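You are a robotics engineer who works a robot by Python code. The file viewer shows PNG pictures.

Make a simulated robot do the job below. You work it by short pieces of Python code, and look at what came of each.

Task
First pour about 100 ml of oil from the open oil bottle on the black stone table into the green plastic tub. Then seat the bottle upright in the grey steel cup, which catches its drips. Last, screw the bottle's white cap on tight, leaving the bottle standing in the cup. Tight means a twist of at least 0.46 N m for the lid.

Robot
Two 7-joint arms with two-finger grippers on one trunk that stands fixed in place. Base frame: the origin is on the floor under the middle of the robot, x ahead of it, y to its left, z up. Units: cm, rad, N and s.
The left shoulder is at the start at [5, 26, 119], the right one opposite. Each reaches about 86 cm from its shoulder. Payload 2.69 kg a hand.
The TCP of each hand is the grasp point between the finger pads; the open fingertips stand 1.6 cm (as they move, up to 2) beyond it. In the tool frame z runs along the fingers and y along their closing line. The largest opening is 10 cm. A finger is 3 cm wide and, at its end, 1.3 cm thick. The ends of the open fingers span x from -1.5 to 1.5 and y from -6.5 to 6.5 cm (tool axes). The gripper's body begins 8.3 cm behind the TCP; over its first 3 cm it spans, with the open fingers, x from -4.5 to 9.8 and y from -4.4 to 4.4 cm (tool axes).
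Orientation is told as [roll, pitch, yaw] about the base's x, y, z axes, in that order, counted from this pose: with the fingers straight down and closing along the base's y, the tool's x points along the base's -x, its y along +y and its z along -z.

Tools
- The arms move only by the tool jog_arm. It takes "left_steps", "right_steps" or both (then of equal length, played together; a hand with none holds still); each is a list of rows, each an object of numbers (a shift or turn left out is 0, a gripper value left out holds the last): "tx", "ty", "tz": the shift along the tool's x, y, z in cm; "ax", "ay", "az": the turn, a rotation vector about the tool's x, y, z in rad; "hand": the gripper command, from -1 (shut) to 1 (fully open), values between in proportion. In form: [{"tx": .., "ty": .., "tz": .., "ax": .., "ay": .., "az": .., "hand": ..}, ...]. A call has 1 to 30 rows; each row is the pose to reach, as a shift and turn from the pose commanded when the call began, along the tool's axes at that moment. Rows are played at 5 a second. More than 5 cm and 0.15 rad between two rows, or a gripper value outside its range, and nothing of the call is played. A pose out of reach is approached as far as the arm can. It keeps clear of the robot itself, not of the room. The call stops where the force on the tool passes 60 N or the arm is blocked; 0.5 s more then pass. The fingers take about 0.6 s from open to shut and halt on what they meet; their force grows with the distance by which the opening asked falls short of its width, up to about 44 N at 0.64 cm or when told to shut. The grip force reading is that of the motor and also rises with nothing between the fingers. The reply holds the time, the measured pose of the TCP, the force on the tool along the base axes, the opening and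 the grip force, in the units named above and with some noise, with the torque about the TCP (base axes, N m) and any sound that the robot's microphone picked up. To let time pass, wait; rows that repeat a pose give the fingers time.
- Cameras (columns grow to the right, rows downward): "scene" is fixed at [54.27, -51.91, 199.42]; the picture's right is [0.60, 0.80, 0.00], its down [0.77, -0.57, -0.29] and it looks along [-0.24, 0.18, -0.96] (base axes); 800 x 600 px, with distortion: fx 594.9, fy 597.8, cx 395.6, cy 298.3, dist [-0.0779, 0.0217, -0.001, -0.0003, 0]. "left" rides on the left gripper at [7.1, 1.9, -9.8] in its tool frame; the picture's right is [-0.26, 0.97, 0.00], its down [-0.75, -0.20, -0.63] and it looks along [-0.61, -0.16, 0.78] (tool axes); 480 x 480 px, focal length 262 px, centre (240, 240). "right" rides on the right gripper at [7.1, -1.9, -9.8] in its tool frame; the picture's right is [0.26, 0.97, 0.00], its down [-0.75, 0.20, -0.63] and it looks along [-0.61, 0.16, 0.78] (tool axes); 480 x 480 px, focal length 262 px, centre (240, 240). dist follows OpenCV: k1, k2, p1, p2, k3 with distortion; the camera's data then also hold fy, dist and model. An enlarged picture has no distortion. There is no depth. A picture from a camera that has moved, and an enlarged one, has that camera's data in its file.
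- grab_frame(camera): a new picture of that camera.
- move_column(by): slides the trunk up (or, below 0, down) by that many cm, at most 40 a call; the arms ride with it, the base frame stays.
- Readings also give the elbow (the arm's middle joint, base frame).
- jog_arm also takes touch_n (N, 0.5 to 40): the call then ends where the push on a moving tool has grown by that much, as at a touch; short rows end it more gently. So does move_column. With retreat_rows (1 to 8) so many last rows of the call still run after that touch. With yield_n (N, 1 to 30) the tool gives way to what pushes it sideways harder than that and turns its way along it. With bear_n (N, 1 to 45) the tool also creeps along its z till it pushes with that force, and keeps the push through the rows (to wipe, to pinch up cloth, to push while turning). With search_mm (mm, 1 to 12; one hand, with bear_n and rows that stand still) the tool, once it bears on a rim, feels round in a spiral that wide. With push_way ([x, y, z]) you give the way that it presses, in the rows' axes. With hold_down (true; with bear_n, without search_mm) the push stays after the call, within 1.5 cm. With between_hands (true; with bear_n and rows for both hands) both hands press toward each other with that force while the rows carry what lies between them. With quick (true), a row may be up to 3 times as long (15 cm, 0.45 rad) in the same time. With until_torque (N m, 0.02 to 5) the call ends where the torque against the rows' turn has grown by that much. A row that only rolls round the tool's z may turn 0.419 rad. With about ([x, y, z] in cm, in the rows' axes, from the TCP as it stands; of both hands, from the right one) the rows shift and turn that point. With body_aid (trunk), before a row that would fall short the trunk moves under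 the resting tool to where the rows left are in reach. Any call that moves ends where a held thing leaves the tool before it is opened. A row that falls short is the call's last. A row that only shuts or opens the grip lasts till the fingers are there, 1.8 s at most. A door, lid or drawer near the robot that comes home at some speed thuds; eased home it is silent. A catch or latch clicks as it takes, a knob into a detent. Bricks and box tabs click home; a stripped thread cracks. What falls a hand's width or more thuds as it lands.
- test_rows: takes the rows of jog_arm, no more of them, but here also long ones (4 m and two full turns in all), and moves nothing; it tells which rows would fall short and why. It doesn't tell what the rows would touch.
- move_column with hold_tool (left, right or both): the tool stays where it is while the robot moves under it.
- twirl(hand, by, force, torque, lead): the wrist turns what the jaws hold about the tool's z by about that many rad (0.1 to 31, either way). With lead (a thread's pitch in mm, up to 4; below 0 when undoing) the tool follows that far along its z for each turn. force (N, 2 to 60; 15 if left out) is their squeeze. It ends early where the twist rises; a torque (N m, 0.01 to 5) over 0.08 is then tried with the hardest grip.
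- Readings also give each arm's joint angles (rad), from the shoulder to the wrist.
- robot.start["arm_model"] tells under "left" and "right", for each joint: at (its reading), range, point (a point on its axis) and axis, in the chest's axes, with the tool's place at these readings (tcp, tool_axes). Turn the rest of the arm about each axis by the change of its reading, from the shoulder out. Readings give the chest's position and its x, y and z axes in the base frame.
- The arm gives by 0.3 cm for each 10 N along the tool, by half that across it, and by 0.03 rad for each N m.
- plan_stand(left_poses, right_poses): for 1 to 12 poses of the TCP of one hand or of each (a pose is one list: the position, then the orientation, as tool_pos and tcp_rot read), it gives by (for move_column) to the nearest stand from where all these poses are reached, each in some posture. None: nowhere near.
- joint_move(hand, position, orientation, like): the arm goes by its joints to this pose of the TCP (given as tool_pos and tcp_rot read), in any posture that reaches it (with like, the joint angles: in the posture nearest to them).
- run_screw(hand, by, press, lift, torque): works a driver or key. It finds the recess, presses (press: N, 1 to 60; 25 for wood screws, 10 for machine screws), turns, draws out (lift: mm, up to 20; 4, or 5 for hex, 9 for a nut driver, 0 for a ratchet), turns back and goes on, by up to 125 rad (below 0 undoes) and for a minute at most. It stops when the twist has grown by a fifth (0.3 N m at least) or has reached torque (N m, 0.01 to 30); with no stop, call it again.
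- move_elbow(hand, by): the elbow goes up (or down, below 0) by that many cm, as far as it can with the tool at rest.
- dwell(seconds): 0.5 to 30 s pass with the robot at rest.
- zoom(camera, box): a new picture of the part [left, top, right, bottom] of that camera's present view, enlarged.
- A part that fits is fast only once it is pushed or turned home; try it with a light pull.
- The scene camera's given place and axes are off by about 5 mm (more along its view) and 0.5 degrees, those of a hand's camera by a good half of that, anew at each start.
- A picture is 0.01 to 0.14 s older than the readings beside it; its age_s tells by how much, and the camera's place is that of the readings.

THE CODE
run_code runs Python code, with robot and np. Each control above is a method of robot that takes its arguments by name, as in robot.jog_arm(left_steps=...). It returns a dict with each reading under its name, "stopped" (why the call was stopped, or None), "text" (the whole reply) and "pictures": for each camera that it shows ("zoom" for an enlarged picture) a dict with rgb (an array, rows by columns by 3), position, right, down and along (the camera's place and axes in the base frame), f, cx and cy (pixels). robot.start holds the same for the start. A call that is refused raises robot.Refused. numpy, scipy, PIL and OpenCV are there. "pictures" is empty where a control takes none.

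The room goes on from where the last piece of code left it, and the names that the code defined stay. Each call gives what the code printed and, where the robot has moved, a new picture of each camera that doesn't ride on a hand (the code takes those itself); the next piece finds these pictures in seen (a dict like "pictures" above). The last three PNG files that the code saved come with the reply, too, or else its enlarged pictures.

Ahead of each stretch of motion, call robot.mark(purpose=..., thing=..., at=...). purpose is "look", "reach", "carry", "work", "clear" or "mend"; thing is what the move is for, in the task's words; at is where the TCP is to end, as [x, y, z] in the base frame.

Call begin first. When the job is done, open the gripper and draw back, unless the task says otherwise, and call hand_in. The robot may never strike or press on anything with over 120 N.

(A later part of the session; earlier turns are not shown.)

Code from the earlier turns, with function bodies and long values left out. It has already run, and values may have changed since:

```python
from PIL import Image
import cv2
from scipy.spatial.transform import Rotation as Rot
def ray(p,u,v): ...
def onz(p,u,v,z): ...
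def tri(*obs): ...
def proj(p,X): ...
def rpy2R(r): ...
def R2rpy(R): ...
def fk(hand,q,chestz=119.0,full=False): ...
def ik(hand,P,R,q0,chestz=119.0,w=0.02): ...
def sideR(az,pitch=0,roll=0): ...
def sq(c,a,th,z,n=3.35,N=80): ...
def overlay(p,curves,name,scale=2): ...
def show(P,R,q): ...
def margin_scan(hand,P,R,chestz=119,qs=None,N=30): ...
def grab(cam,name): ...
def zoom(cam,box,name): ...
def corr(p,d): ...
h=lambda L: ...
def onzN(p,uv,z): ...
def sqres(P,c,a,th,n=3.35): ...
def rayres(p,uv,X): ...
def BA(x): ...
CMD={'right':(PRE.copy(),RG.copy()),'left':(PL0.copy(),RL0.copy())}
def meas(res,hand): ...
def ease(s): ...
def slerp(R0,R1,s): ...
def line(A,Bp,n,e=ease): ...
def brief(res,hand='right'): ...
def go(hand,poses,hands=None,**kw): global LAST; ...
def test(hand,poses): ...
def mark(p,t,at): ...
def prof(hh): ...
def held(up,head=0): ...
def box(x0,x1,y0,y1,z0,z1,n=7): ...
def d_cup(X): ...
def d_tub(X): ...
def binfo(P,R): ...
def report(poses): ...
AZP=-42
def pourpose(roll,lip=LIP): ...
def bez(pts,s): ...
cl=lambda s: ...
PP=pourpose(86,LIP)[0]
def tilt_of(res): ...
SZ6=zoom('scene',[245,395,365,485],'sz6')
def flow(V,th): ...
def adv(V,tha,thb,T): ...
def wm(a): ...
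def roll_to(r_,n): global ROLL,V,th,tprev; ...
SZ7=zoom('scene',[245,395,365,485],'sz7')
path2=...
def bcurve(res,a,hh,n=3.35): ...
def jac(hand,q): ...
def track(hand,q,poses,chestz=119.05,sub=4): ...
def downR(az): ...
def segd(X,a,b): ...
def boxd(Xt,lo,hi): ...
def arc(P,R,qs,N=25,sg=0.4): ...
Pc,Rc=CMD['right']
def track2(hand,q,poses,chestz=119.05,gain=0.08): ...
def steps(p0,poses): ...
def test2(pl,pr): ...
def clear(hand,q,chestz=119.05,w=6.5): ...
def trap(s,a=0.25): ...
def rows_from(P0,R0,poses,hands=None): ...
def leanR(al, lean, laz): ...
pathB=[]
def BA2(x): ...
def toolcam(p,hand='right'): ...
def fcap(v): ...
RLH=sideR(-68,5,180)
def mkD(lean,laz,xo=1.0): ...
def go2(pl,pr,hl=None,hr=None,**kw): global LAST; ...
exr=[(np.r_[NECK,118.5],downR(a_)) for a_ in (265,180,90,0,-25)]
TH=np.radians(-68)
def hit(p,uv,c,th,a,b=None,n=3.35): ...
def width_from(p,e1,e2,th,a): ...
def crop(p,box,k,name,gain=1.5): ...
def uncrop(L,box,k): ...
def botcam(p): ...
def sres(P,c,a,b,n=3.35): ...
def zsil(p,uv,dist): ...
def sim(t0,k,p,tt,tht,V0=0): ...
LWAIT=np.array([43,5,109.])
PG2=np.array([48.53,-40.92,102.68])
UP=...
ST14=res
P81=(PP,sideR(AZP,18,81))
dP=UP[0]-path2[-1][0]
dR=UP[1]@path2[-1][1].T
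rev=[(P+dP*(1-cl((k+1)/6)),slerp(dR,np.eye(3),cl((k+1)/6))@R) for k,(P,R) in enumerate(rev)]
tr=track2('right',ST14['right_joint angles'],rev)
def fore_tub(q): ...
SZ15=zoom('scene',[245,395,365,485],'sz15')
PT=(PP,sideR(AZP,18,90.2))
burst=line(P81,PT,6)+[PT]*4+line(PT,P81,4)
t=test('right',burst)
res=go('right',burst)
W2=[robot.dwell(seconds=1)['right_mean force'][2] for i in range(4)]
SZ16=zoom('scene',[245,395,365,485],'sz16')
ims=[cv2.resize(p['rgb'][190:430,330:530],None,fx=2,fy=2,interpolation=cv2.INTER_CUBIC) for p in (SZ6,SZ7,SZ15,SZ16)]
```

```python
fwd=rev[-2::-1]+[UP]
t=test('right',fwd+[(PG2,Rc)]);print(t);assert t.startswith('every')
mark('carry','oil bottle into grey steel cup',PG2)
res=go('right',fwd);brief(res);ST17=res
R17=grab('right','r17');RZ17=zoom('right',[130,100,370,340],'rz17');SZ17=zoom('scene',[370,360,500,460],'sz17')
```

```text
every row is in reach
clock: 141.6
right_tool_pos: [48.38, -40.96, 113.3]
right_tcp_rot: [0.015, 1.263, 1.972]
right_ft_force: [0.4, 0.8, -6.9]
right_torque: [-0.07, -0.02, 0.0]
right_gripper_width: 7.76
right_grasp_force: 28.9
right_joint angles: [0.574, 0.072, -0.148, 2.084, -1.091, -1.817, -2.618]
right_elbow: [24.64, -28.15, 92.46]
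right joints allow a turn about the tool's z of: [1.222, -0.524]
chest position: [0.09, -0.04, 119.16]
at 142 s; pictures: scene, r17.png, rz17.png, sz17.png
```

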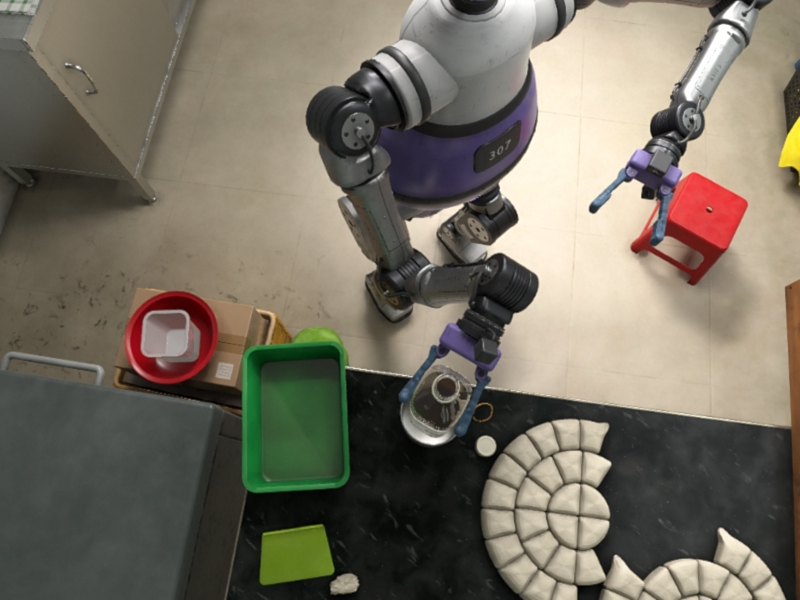

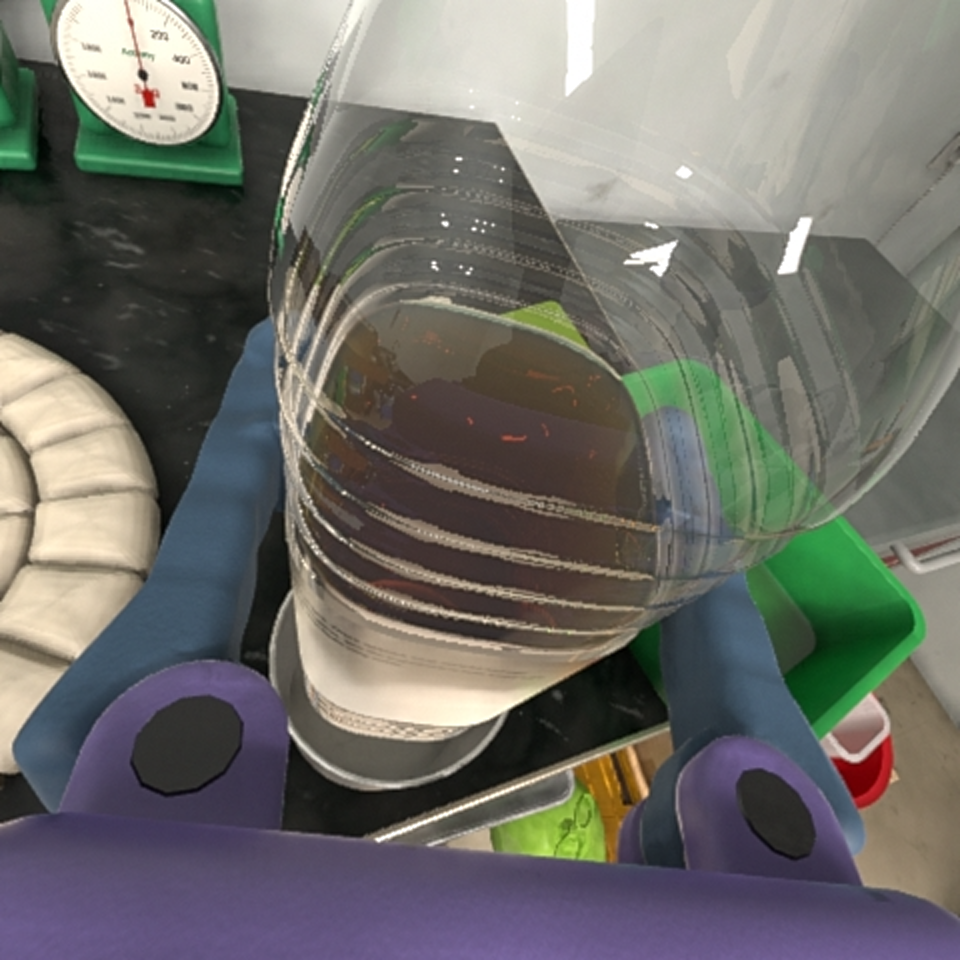

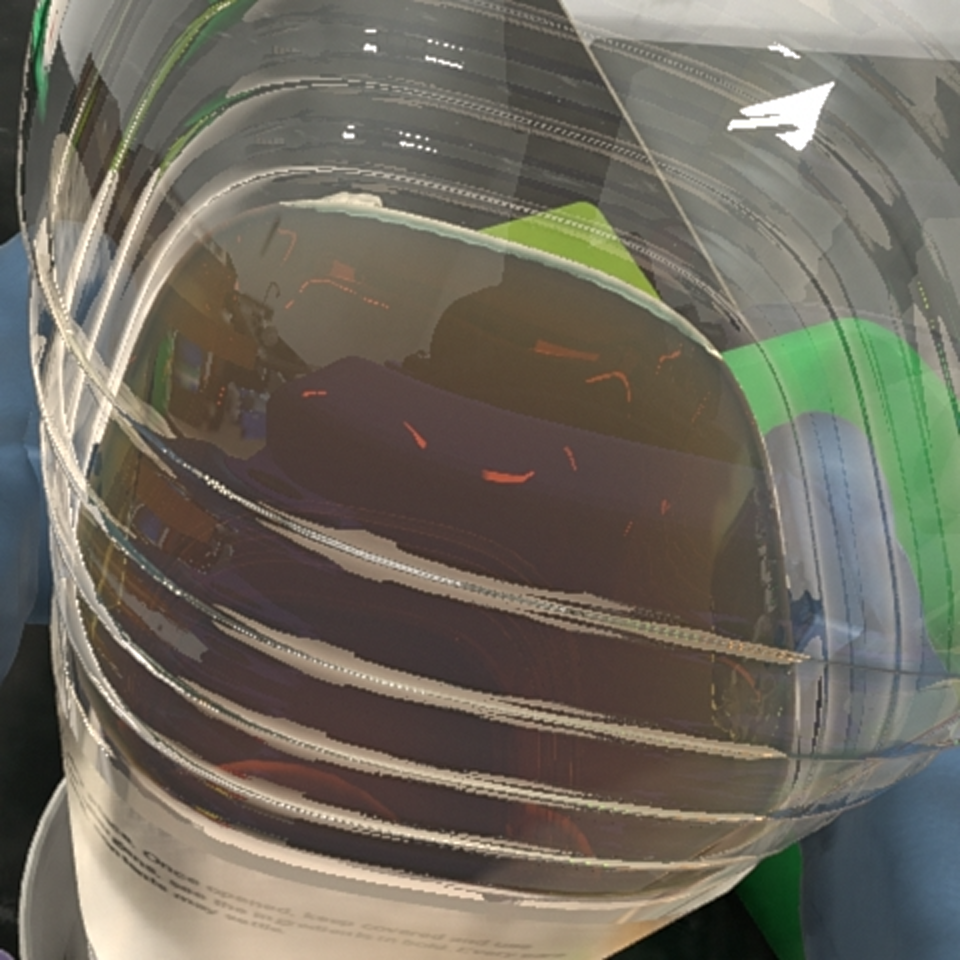

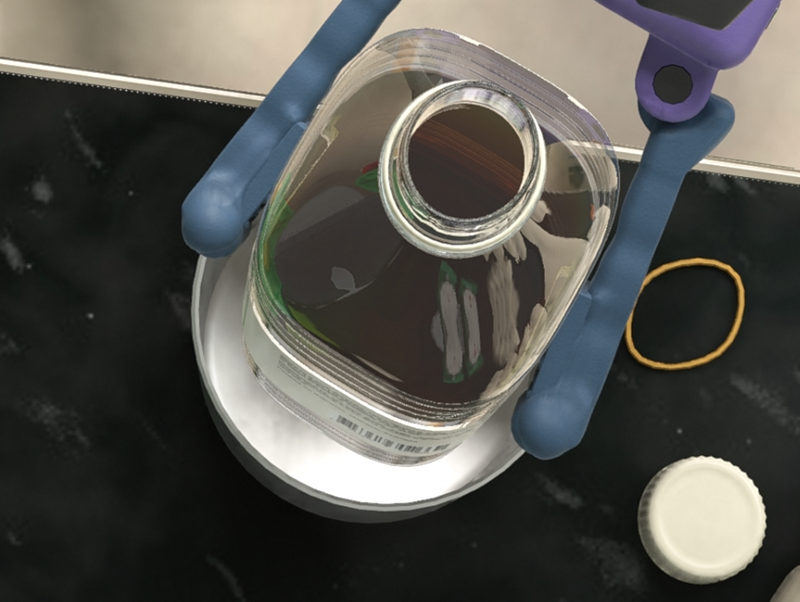

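```python
poses=line(UP,(PG2+[0,0,0.7],Rc),20,lambda s:s)+line((PG2+[0,0,0.7],Rc),(PG2+[0,0,-0.7],Rc),8,lambda s:s)
res=go('right',poses,touch_n=4);brief(res)
if res['stopped'] and abs(res['right_tool_pos'][2]-102.7)<0.4:
    Pc2,Rc2=CMD['right'];RET2=(Pc2-7.5*Rc2[:,2]+[0,0,1.3],Rc2)
    mark('clear','oil bottle',RET2[0])
    res=go('right',[(Pc2,Rc2)]+line((Pc2,Rc2),RET2,8),[1]*9);brief(res);ST18=res
RZ18=zoom('right',[150,80,350,280],'rz18');SZ18=zoom('scene',[390,370,530,475],'sz18');LZ18=zoom('left',[130,40,250,220],'lz18')
```

```text
clock: 147.3
right_tool_pos: [48.45, -41.16, 102.67]
right_tcp_rot: [0.011, 1.263, 1.969]
right_ft_force: [-0.4, -0.3, -3.3]
right_torque: [-0.06, 0.0, -0.02]
right_gripper_width: 7.76
right_grasp_force: 28.8
right_joint angles: [0.311, 0.026, -0.117, 2.032, -1.114, -1.628, -2.363]
right_elbow: [17.2, -26.4, 88.42]
right joints allow a turn about the tool's z of: [0.698, -0.873]
chest position: [-0.09, -0.09, 119.14]
stopped in row 26 (right hand): the force on the tool changed by as much as was asked; the commanded pose now lies on the row's line, as far along as the tool got
clock: 150.2
right_tool_pos: [45.7, -34.21, 106.48]
right_tcp_rot: [0.037, 1.268, 1.993]
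right_ft_force: [0.6, -0.3, 0.0]
right_torque: [0.02, 0.01, 0.01]
right_gripper_width: 9.99
right_grasp_force: 0.0
right_joint angles: [0.354, -0.049, -0.302, 2.11, -1.274, -1.799, -2.45]
right_elbow: [18.09, -23.33, 89.03]
right joints allow a turn about the tool's z of: [0.175, -0.524]
chest position: [-0.11, -0.08, 119.17]
at 150 s; pictures: scene, rz18.png, sz18.png, lz18.png
```

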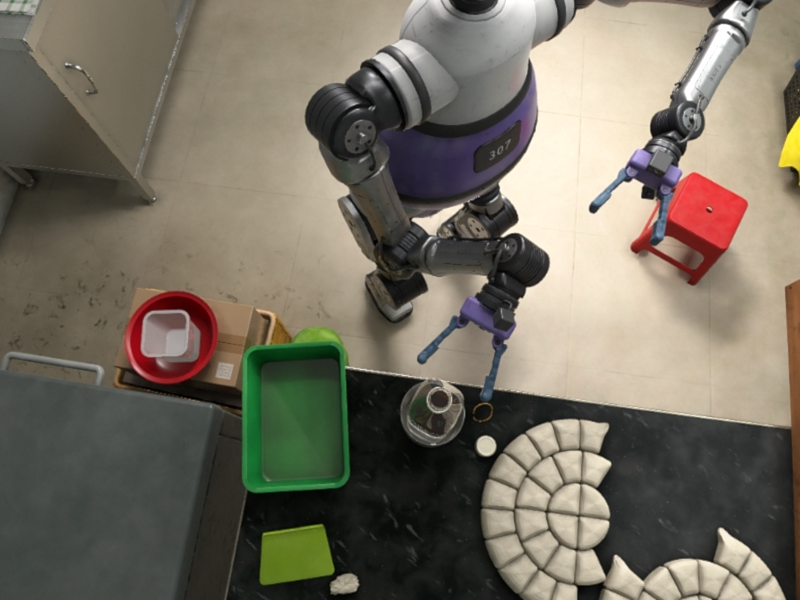

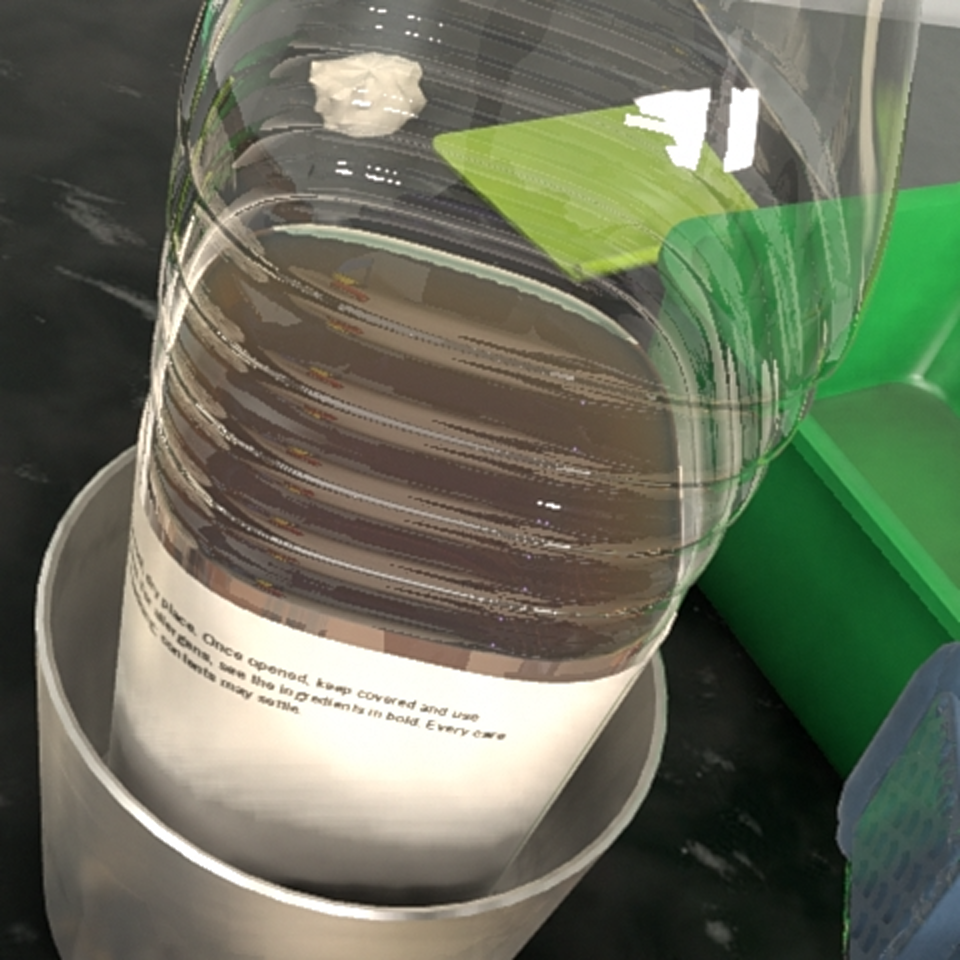

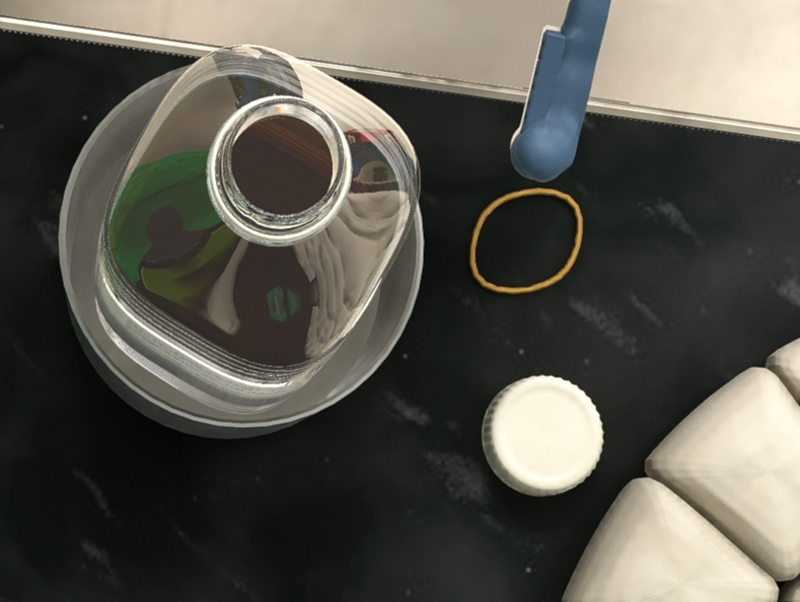

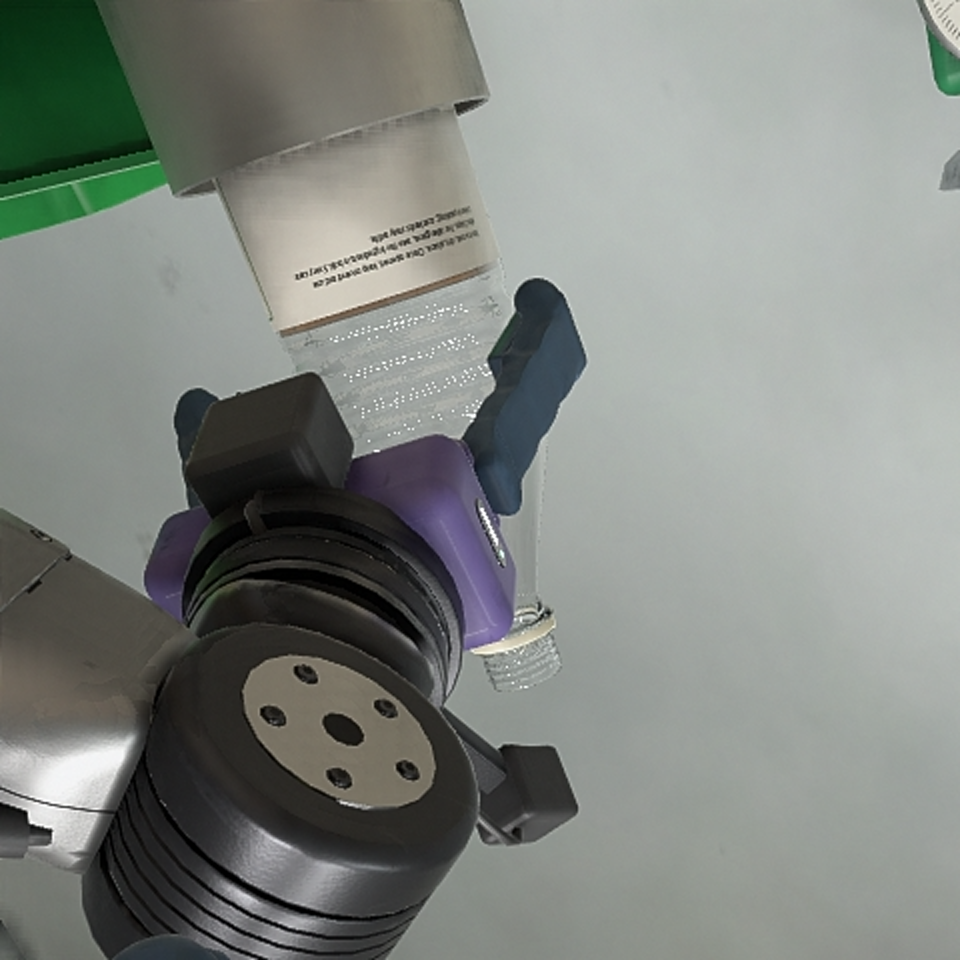

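```python
CAP=np.array([58.09,-35.35]);CG=(np.r_[CAP,91.92],downR(26))
t=test('right',pathB);print(t);assert t.startswith('every')
mark('reach','white cap',CG[0])
res=go('right',pathB,[1]*10+[0.12]*20,quick=True);c_=clear('right',res['right_joint angles'],w=4.8);print(res['right_tool_pos'],res['right_joint angles'],c_,res['stopped'])
assert res['stopped'] is None and c_.min()>2
res=go('right',line(CMD['right'],CG,8),touch_n=4);print(res['right_tool_pos'],res['stopped'])
if res['stopped'] is None:
    res=go('right',[CG],[-1]);brief(res)
ST19=res
RZ19=zoom('right',[160,130,320,290],'rz19')
N=30;NECK=np.array([48.17,-40.30]);TOPN=np.r_[NECK,122.0];pathD=mkD(17,170)
LC=np.r_[NECK+0.2*np.array([0.927,0.375]),104.8];LH=LC-1.7*RLH[:,2];LPRE=LC-7.5*RLH[:,2]
pathDL=[(bez([LWAIT,LPRE-16*RLH[:,2],LPRE],trap((k-10)/(N-10),0.3)),RLH) for k in range(1,N+1)]
print(test2(pathDL,pathD));print(test2(pathDL[1::2]+[(LH,RLH)]*5,pathD[1::2]+exr))
```

```text
every row is in reach
[58.4, -34.95, 96.3] [1.105, -0.318, 0.824, 1.297, -0.949, -1.95, 2.004] [3.63  3.866 2.84 ] None
[58.06, -35.15, 92.03] None
clock: 160.2
right_tool_pos: [58.01, -35.12, 92.0]
right_tcp_rot: [0.0, -0.004, -2.688]
right_ft_force: [-0.7, 0.1, -0.5]
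right_mean force: [-0.02, 0.53, 1.46]
right_torque: [0.03, 0.01, -0.01]
right_gripper_width: 3.6
right_grasp_force: 41.6
right_joint angles: [1.035, -0.326, 0.85, 1.299, -0.915, -1.876, 2.007]
right_elbow: [33.1, -16.65, 103.97]
right joints allow a turn about the tool's z of: [1.047, -5.061]
chest position: [-0.11, -0.07, 119.19]
every row is in reach
every row is in reach
at 160 s; pictures: scene, rz19.png
```

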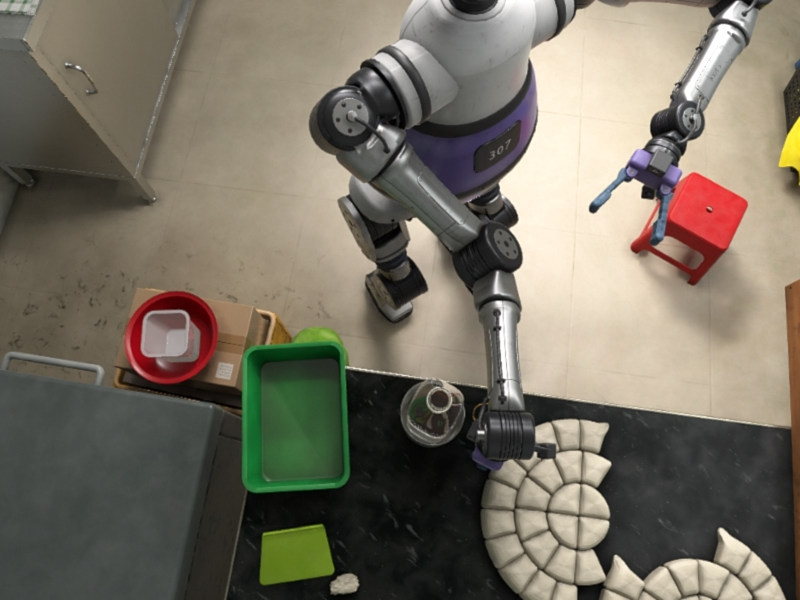

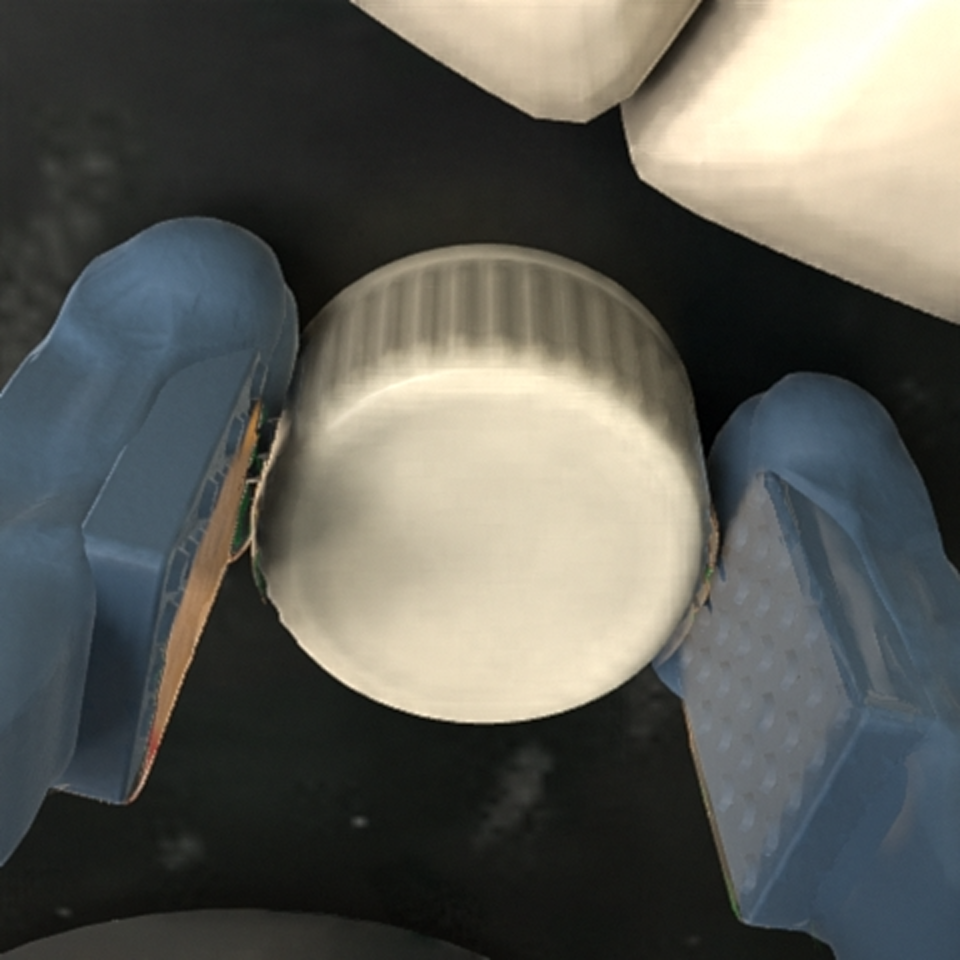

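```python
CMD['right']=(CMD['right'][0]+[-0.03,0.24,0],Rot.from_rotvec([-0.001,0.004,0]).as_matrix()@CMD['right'][1])
mark('carry','white cap',[*NECK,119])
res=go2(pathDL,pathD,quick=True);brief(res,'both');ST20=res;print(CMD['right'][0],CMD['left'][0])
RZ20=zoom('right',[180,110,300,230],'rz20');LZ20=zoom('left',[140,40,340,240],'lz20');R20=grab('right','r20')
```

```text
clock: 166.5
left_tool_pos: [45.79, -33.58, 105.35]
left_tcp_rot: [0.007, -1.483, -1.192]
left_ft_force: [0.3, -0.3, -0.5]
left_torque: [0.0, 0.0, 0.02]
left_gripper_width: 10.01
left_grasp_force: 0.1
left_joint angles: [1.117, -0.211, -1.456, 1.326, 0.028, -0.349, 1.059]
left_elbow: [33.61, 17.16, 105.36]
right_tool_pos: [48.24, -40.33, 121.87]
right_tcp_rot: [0.001, 0.006, 1.483]
right_ft_force: [0.4, -0.4, -0.7]
right_torque: [0.02, -0.01, 0.05]
right_gripper_width: 3.6
right_grasp_force: 43.7
right_joint angles: [2.403, -0.353, 2.077, 1.457, -2.351, -1.543, -2.372]
right_elbow: [26.83, -16.05, 141.95]
left joints allow a turn about the tool's z of: [5.76, -1.222]
right joints allow a turn about the tool's z of: [0.175, -0.873]
chest position: [-0.11, -0.07, 119.18]
[ 48.17 -40.3  122.  ] [ 45.557 -33.298 105.454]
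at 167 s; pictures: scene, rz20.png, lz20.png, r20.png
```

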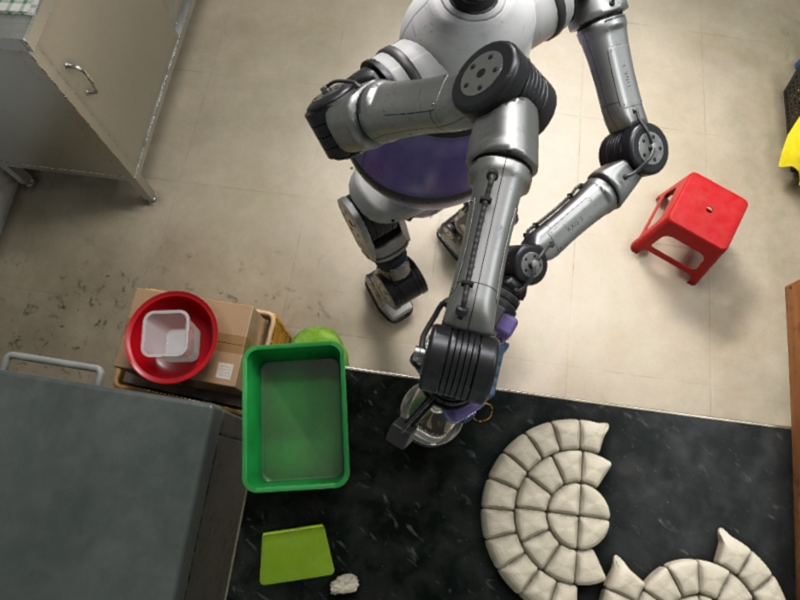

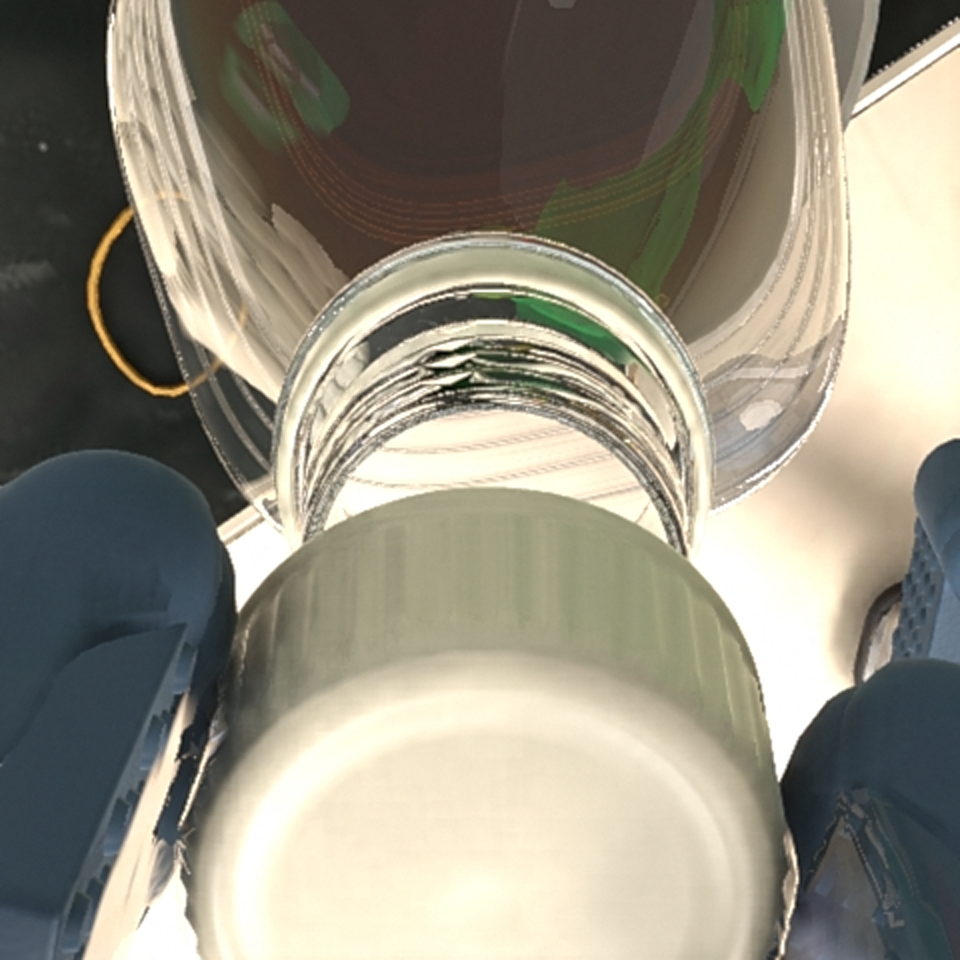

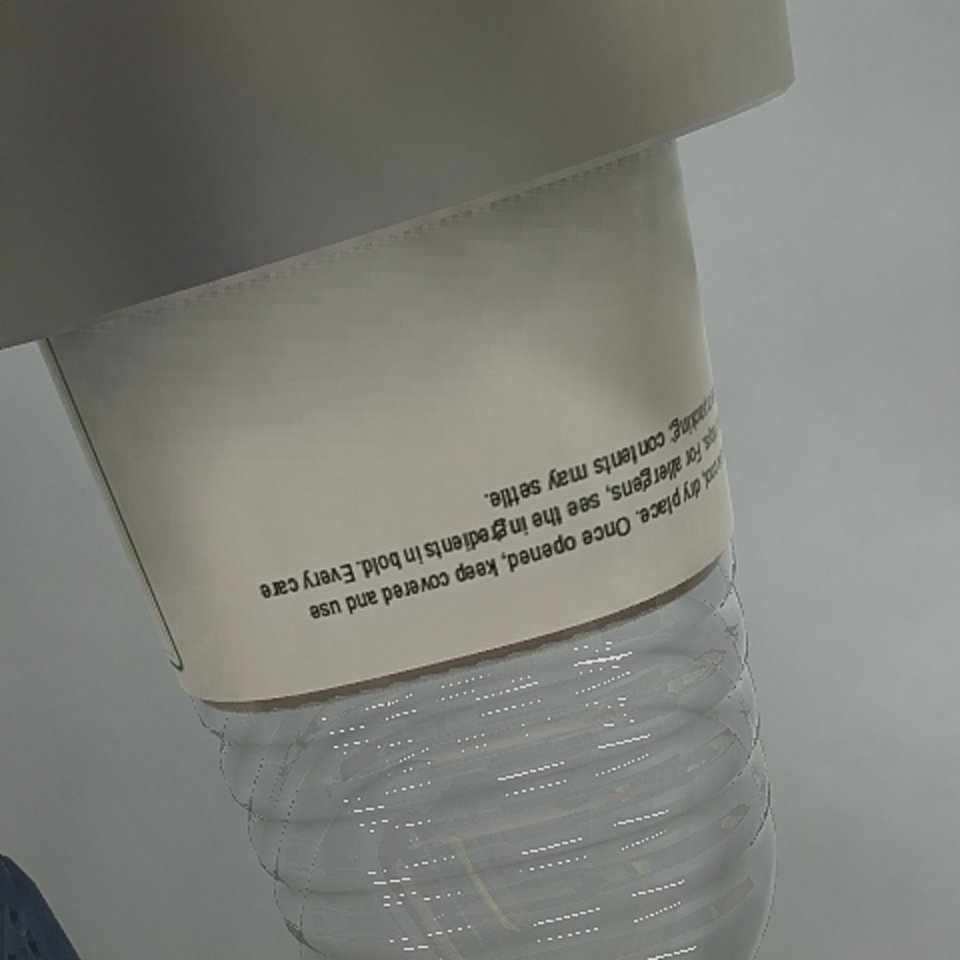

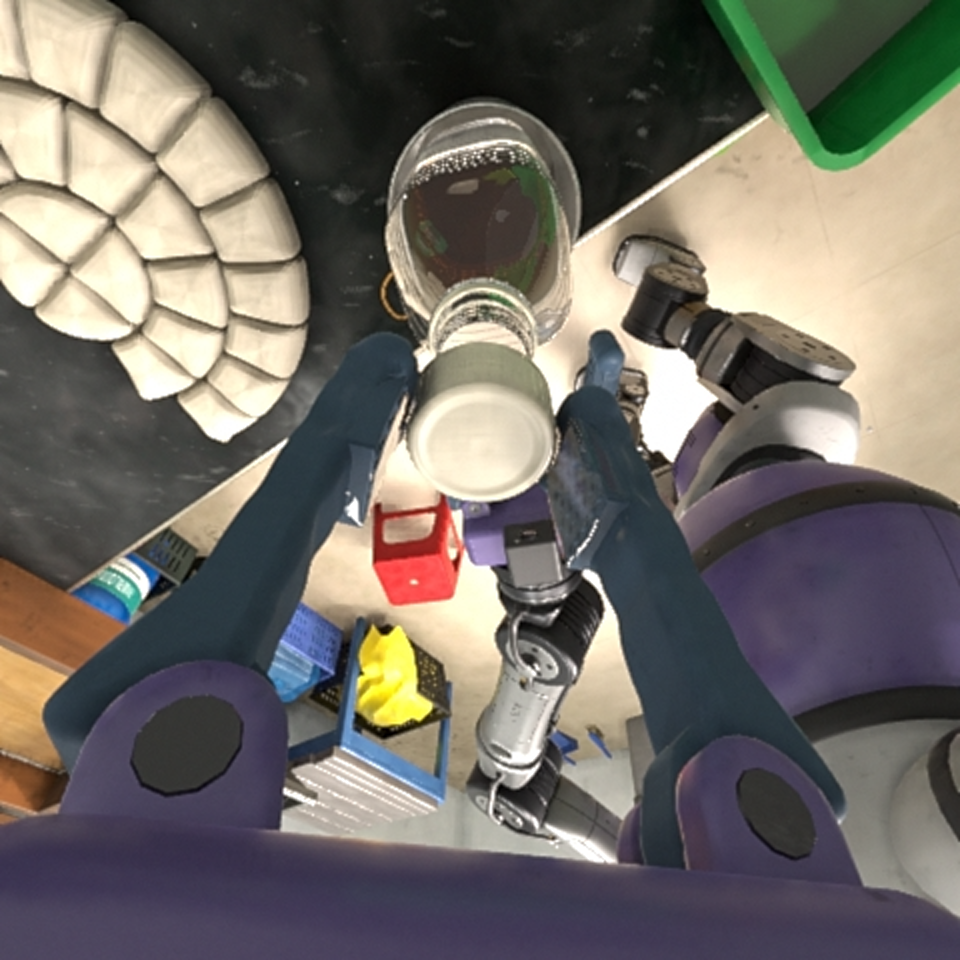

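```python
def worldcam(p,hand,pose):
    q=dict(toolcam(p,hand));P,R=pose;q['position']=P+R@q['position']
    for k in ('right','down','along'): q[k]=R@q[k]
    return q
BC=NECK.copy()
p=worldcam(LZ20,'left',CMD['left'])
hw,lat=width_from(p,h([(38,342),(183,688)]),h([(676,138),(734,520)]),TH,3.99);print(hw,lat)
z0=hit(p,h((480,649)),BC,TH,3.99);print('oil over label',hit(p,h((480,664)),BC,TH,3.95)-z0)
assert abs(lat)<0.6
LC=np.r_[NECK+lat*np.array([0.927,0.375]),104.8];LH=LC-1.8*RLH[:,2]
pl=line(CMD['left'],(LH,RLH),8);t=test('left',pl);print(t);assert t.startswith('every')
mark('reach','oil bottle',LH)
res=go('left',pl+[(LH,RLH)]*2,[1]*9+[0.46]);brief(res,'both');ST21=res
RZ21=zoom('right',[180,110,300,230],'rz21');L21=grab('left','l21');R21=grab('right','r21')
```

```text
3.8437220319297674 0.00849045435793058
oil over label 0.18873968521087647
every row is in reach
clock: 169.1
left_tool_pos: [47.6, -38.78, 104.96]
left_tcp_rot: [0.015, -1.486, -1.198]
left_ft_force: [-0.3, -0.6, 0.8]
left_mean force: [0.08, 0.02, -0.04]
left_torque: [-0.03, 0.0, -0.01]
left_gripper_width: 7.42
left_grasp_force: 4.9
left_joint angles: [1.138, -0.407, -1.447, 0.997, 0.04, -0.215, 1.042]
left_elbow: [31.66, 11.14, 106.81]
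right_tool_pos: [48.25, -40.33, 121.87]
right_tcp_rot: [0.001, 0.006, 1.483]
right_ft_force: [-0.5, 0.5, -0.2]
right_mean force: [0.19, -0.03, 0.04]
right_torque: [-0.01, 0.03, -0.01]
right_gripper_width: 3.6
right_grasp_force: 43.9
right_joint angles: [2.402, -0.353, 2.077, 1.456, -2.351, -1.545, -2.37]
right_elbow: [27.22, -16.31, 141.69]
left joints allow a turn about the tool's z of: [4.887, -2.094]
chest position: [-0.11, -0.07, 119.18]
at 169 s; pictures: scene, rz21.png, l21.png, r21.png
```

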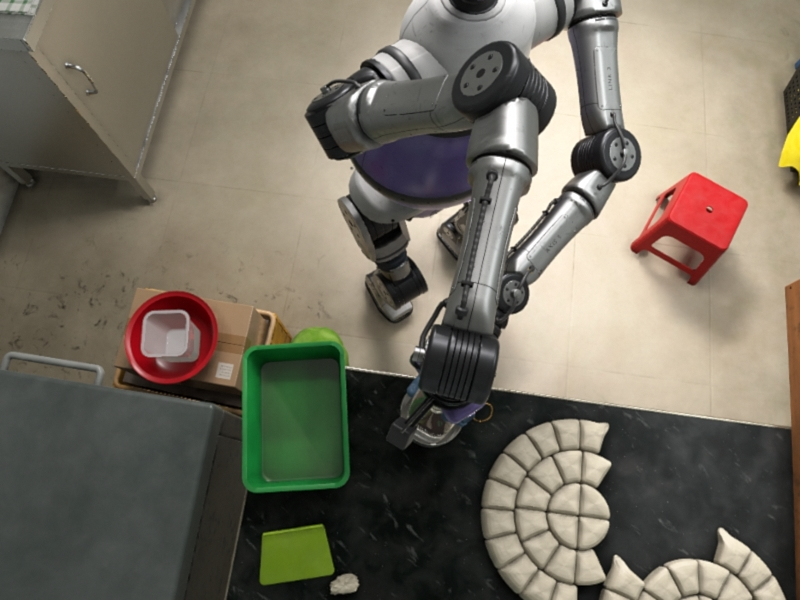

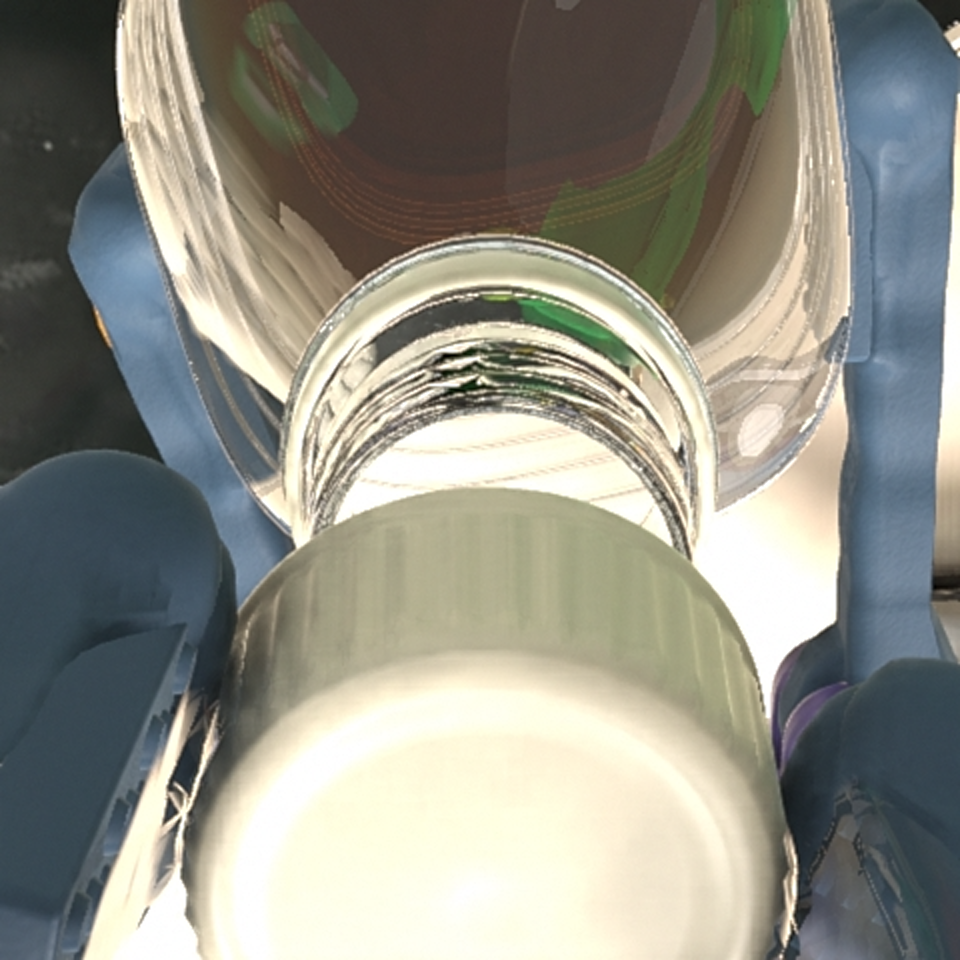

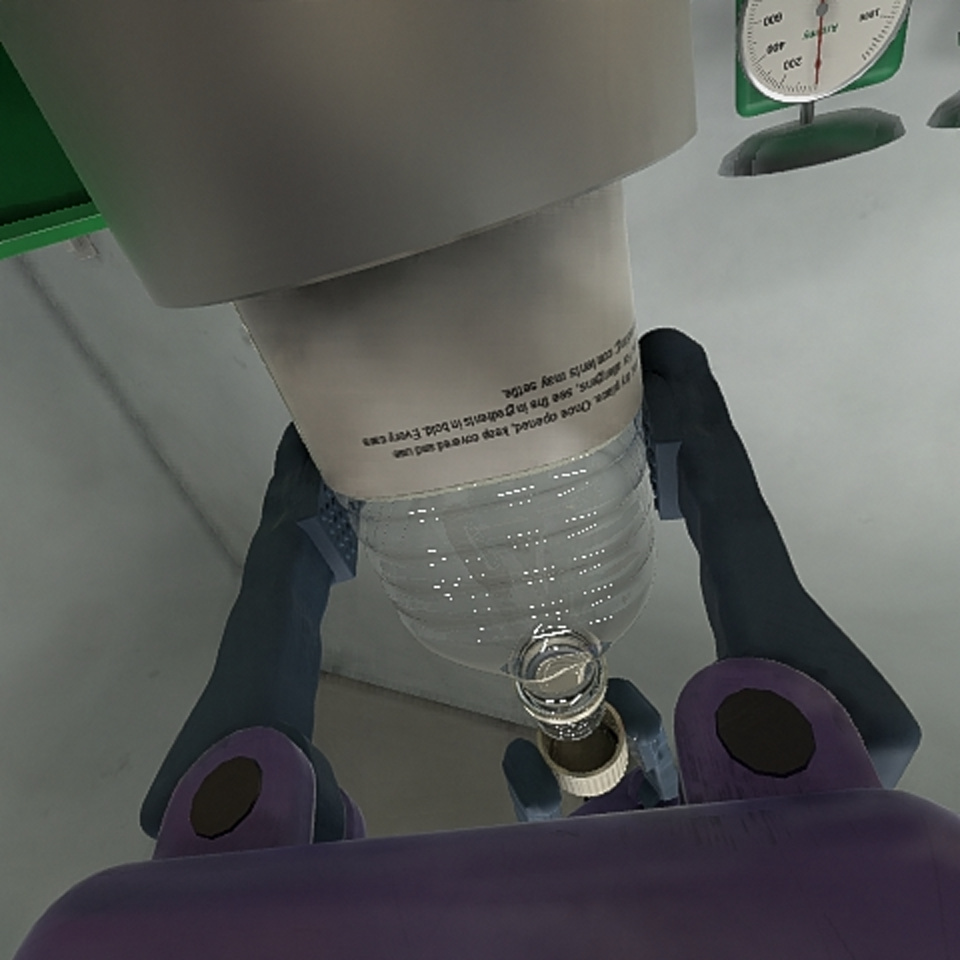

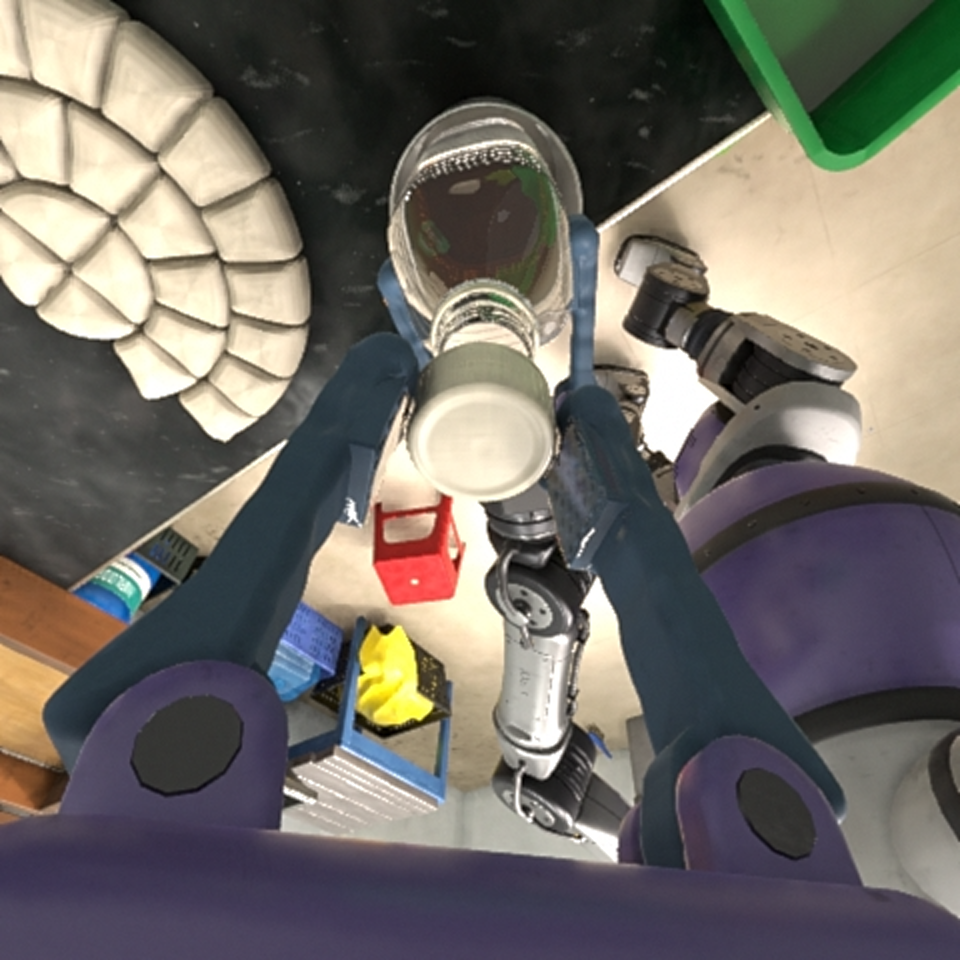

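```python
res=go('left',[(LH,RLH)],[0.385]);brief(res,'both');ST22=res
RZ22=zoom('right',[180,110,300,230],'rz22');LZ22=zoom('left',[235,305,340,410],'lz22')
```

```text
clock: 169.7
left_tool_pos: [47.6, -38.78, 104.96]
left_tcp_rot: [0.012, -1.485, -1.2]
left_ft_force: [0.2, -0.2, -0.1]
left_mean force: [0.36, -0.06, -0.05]
left_torque: [0.0, -0.02, 0.02]
left_gripper_width: 7.32
left_grasp_force: 22.8
left_joint angles: [1.138, -0.407, -1.447, 0.997, 0.04, -0.215, 1.042]
left_elbow: [31.66, 11.14, 106.81]
right_tool_pos: [48.25, -40.33, 121.87]
right_tcp_rot: [0.001, 0.006, 1.483]
right_ft_force: [-0.7, 0.0, 0.1]
right_mean force: [0.2, -0.32, -0.14]
right_torque: [0.01, 0.03, -0.01]
right_gripper_width: 3.6
right_grasp_force: 44.1
right_joint angles: [2.402, -0.353, 2.077, 1.456, -2.351, -1.545, -2.37]
right_elbow: [27.22, -16.31, 141.69]
left joints allow a turn about the tool's z of: [4.887, -2.094]
chest position: [-0.11, -0.07, 119.18]
at 170 s; pictures: scene, rz22.png, lz22.png
```

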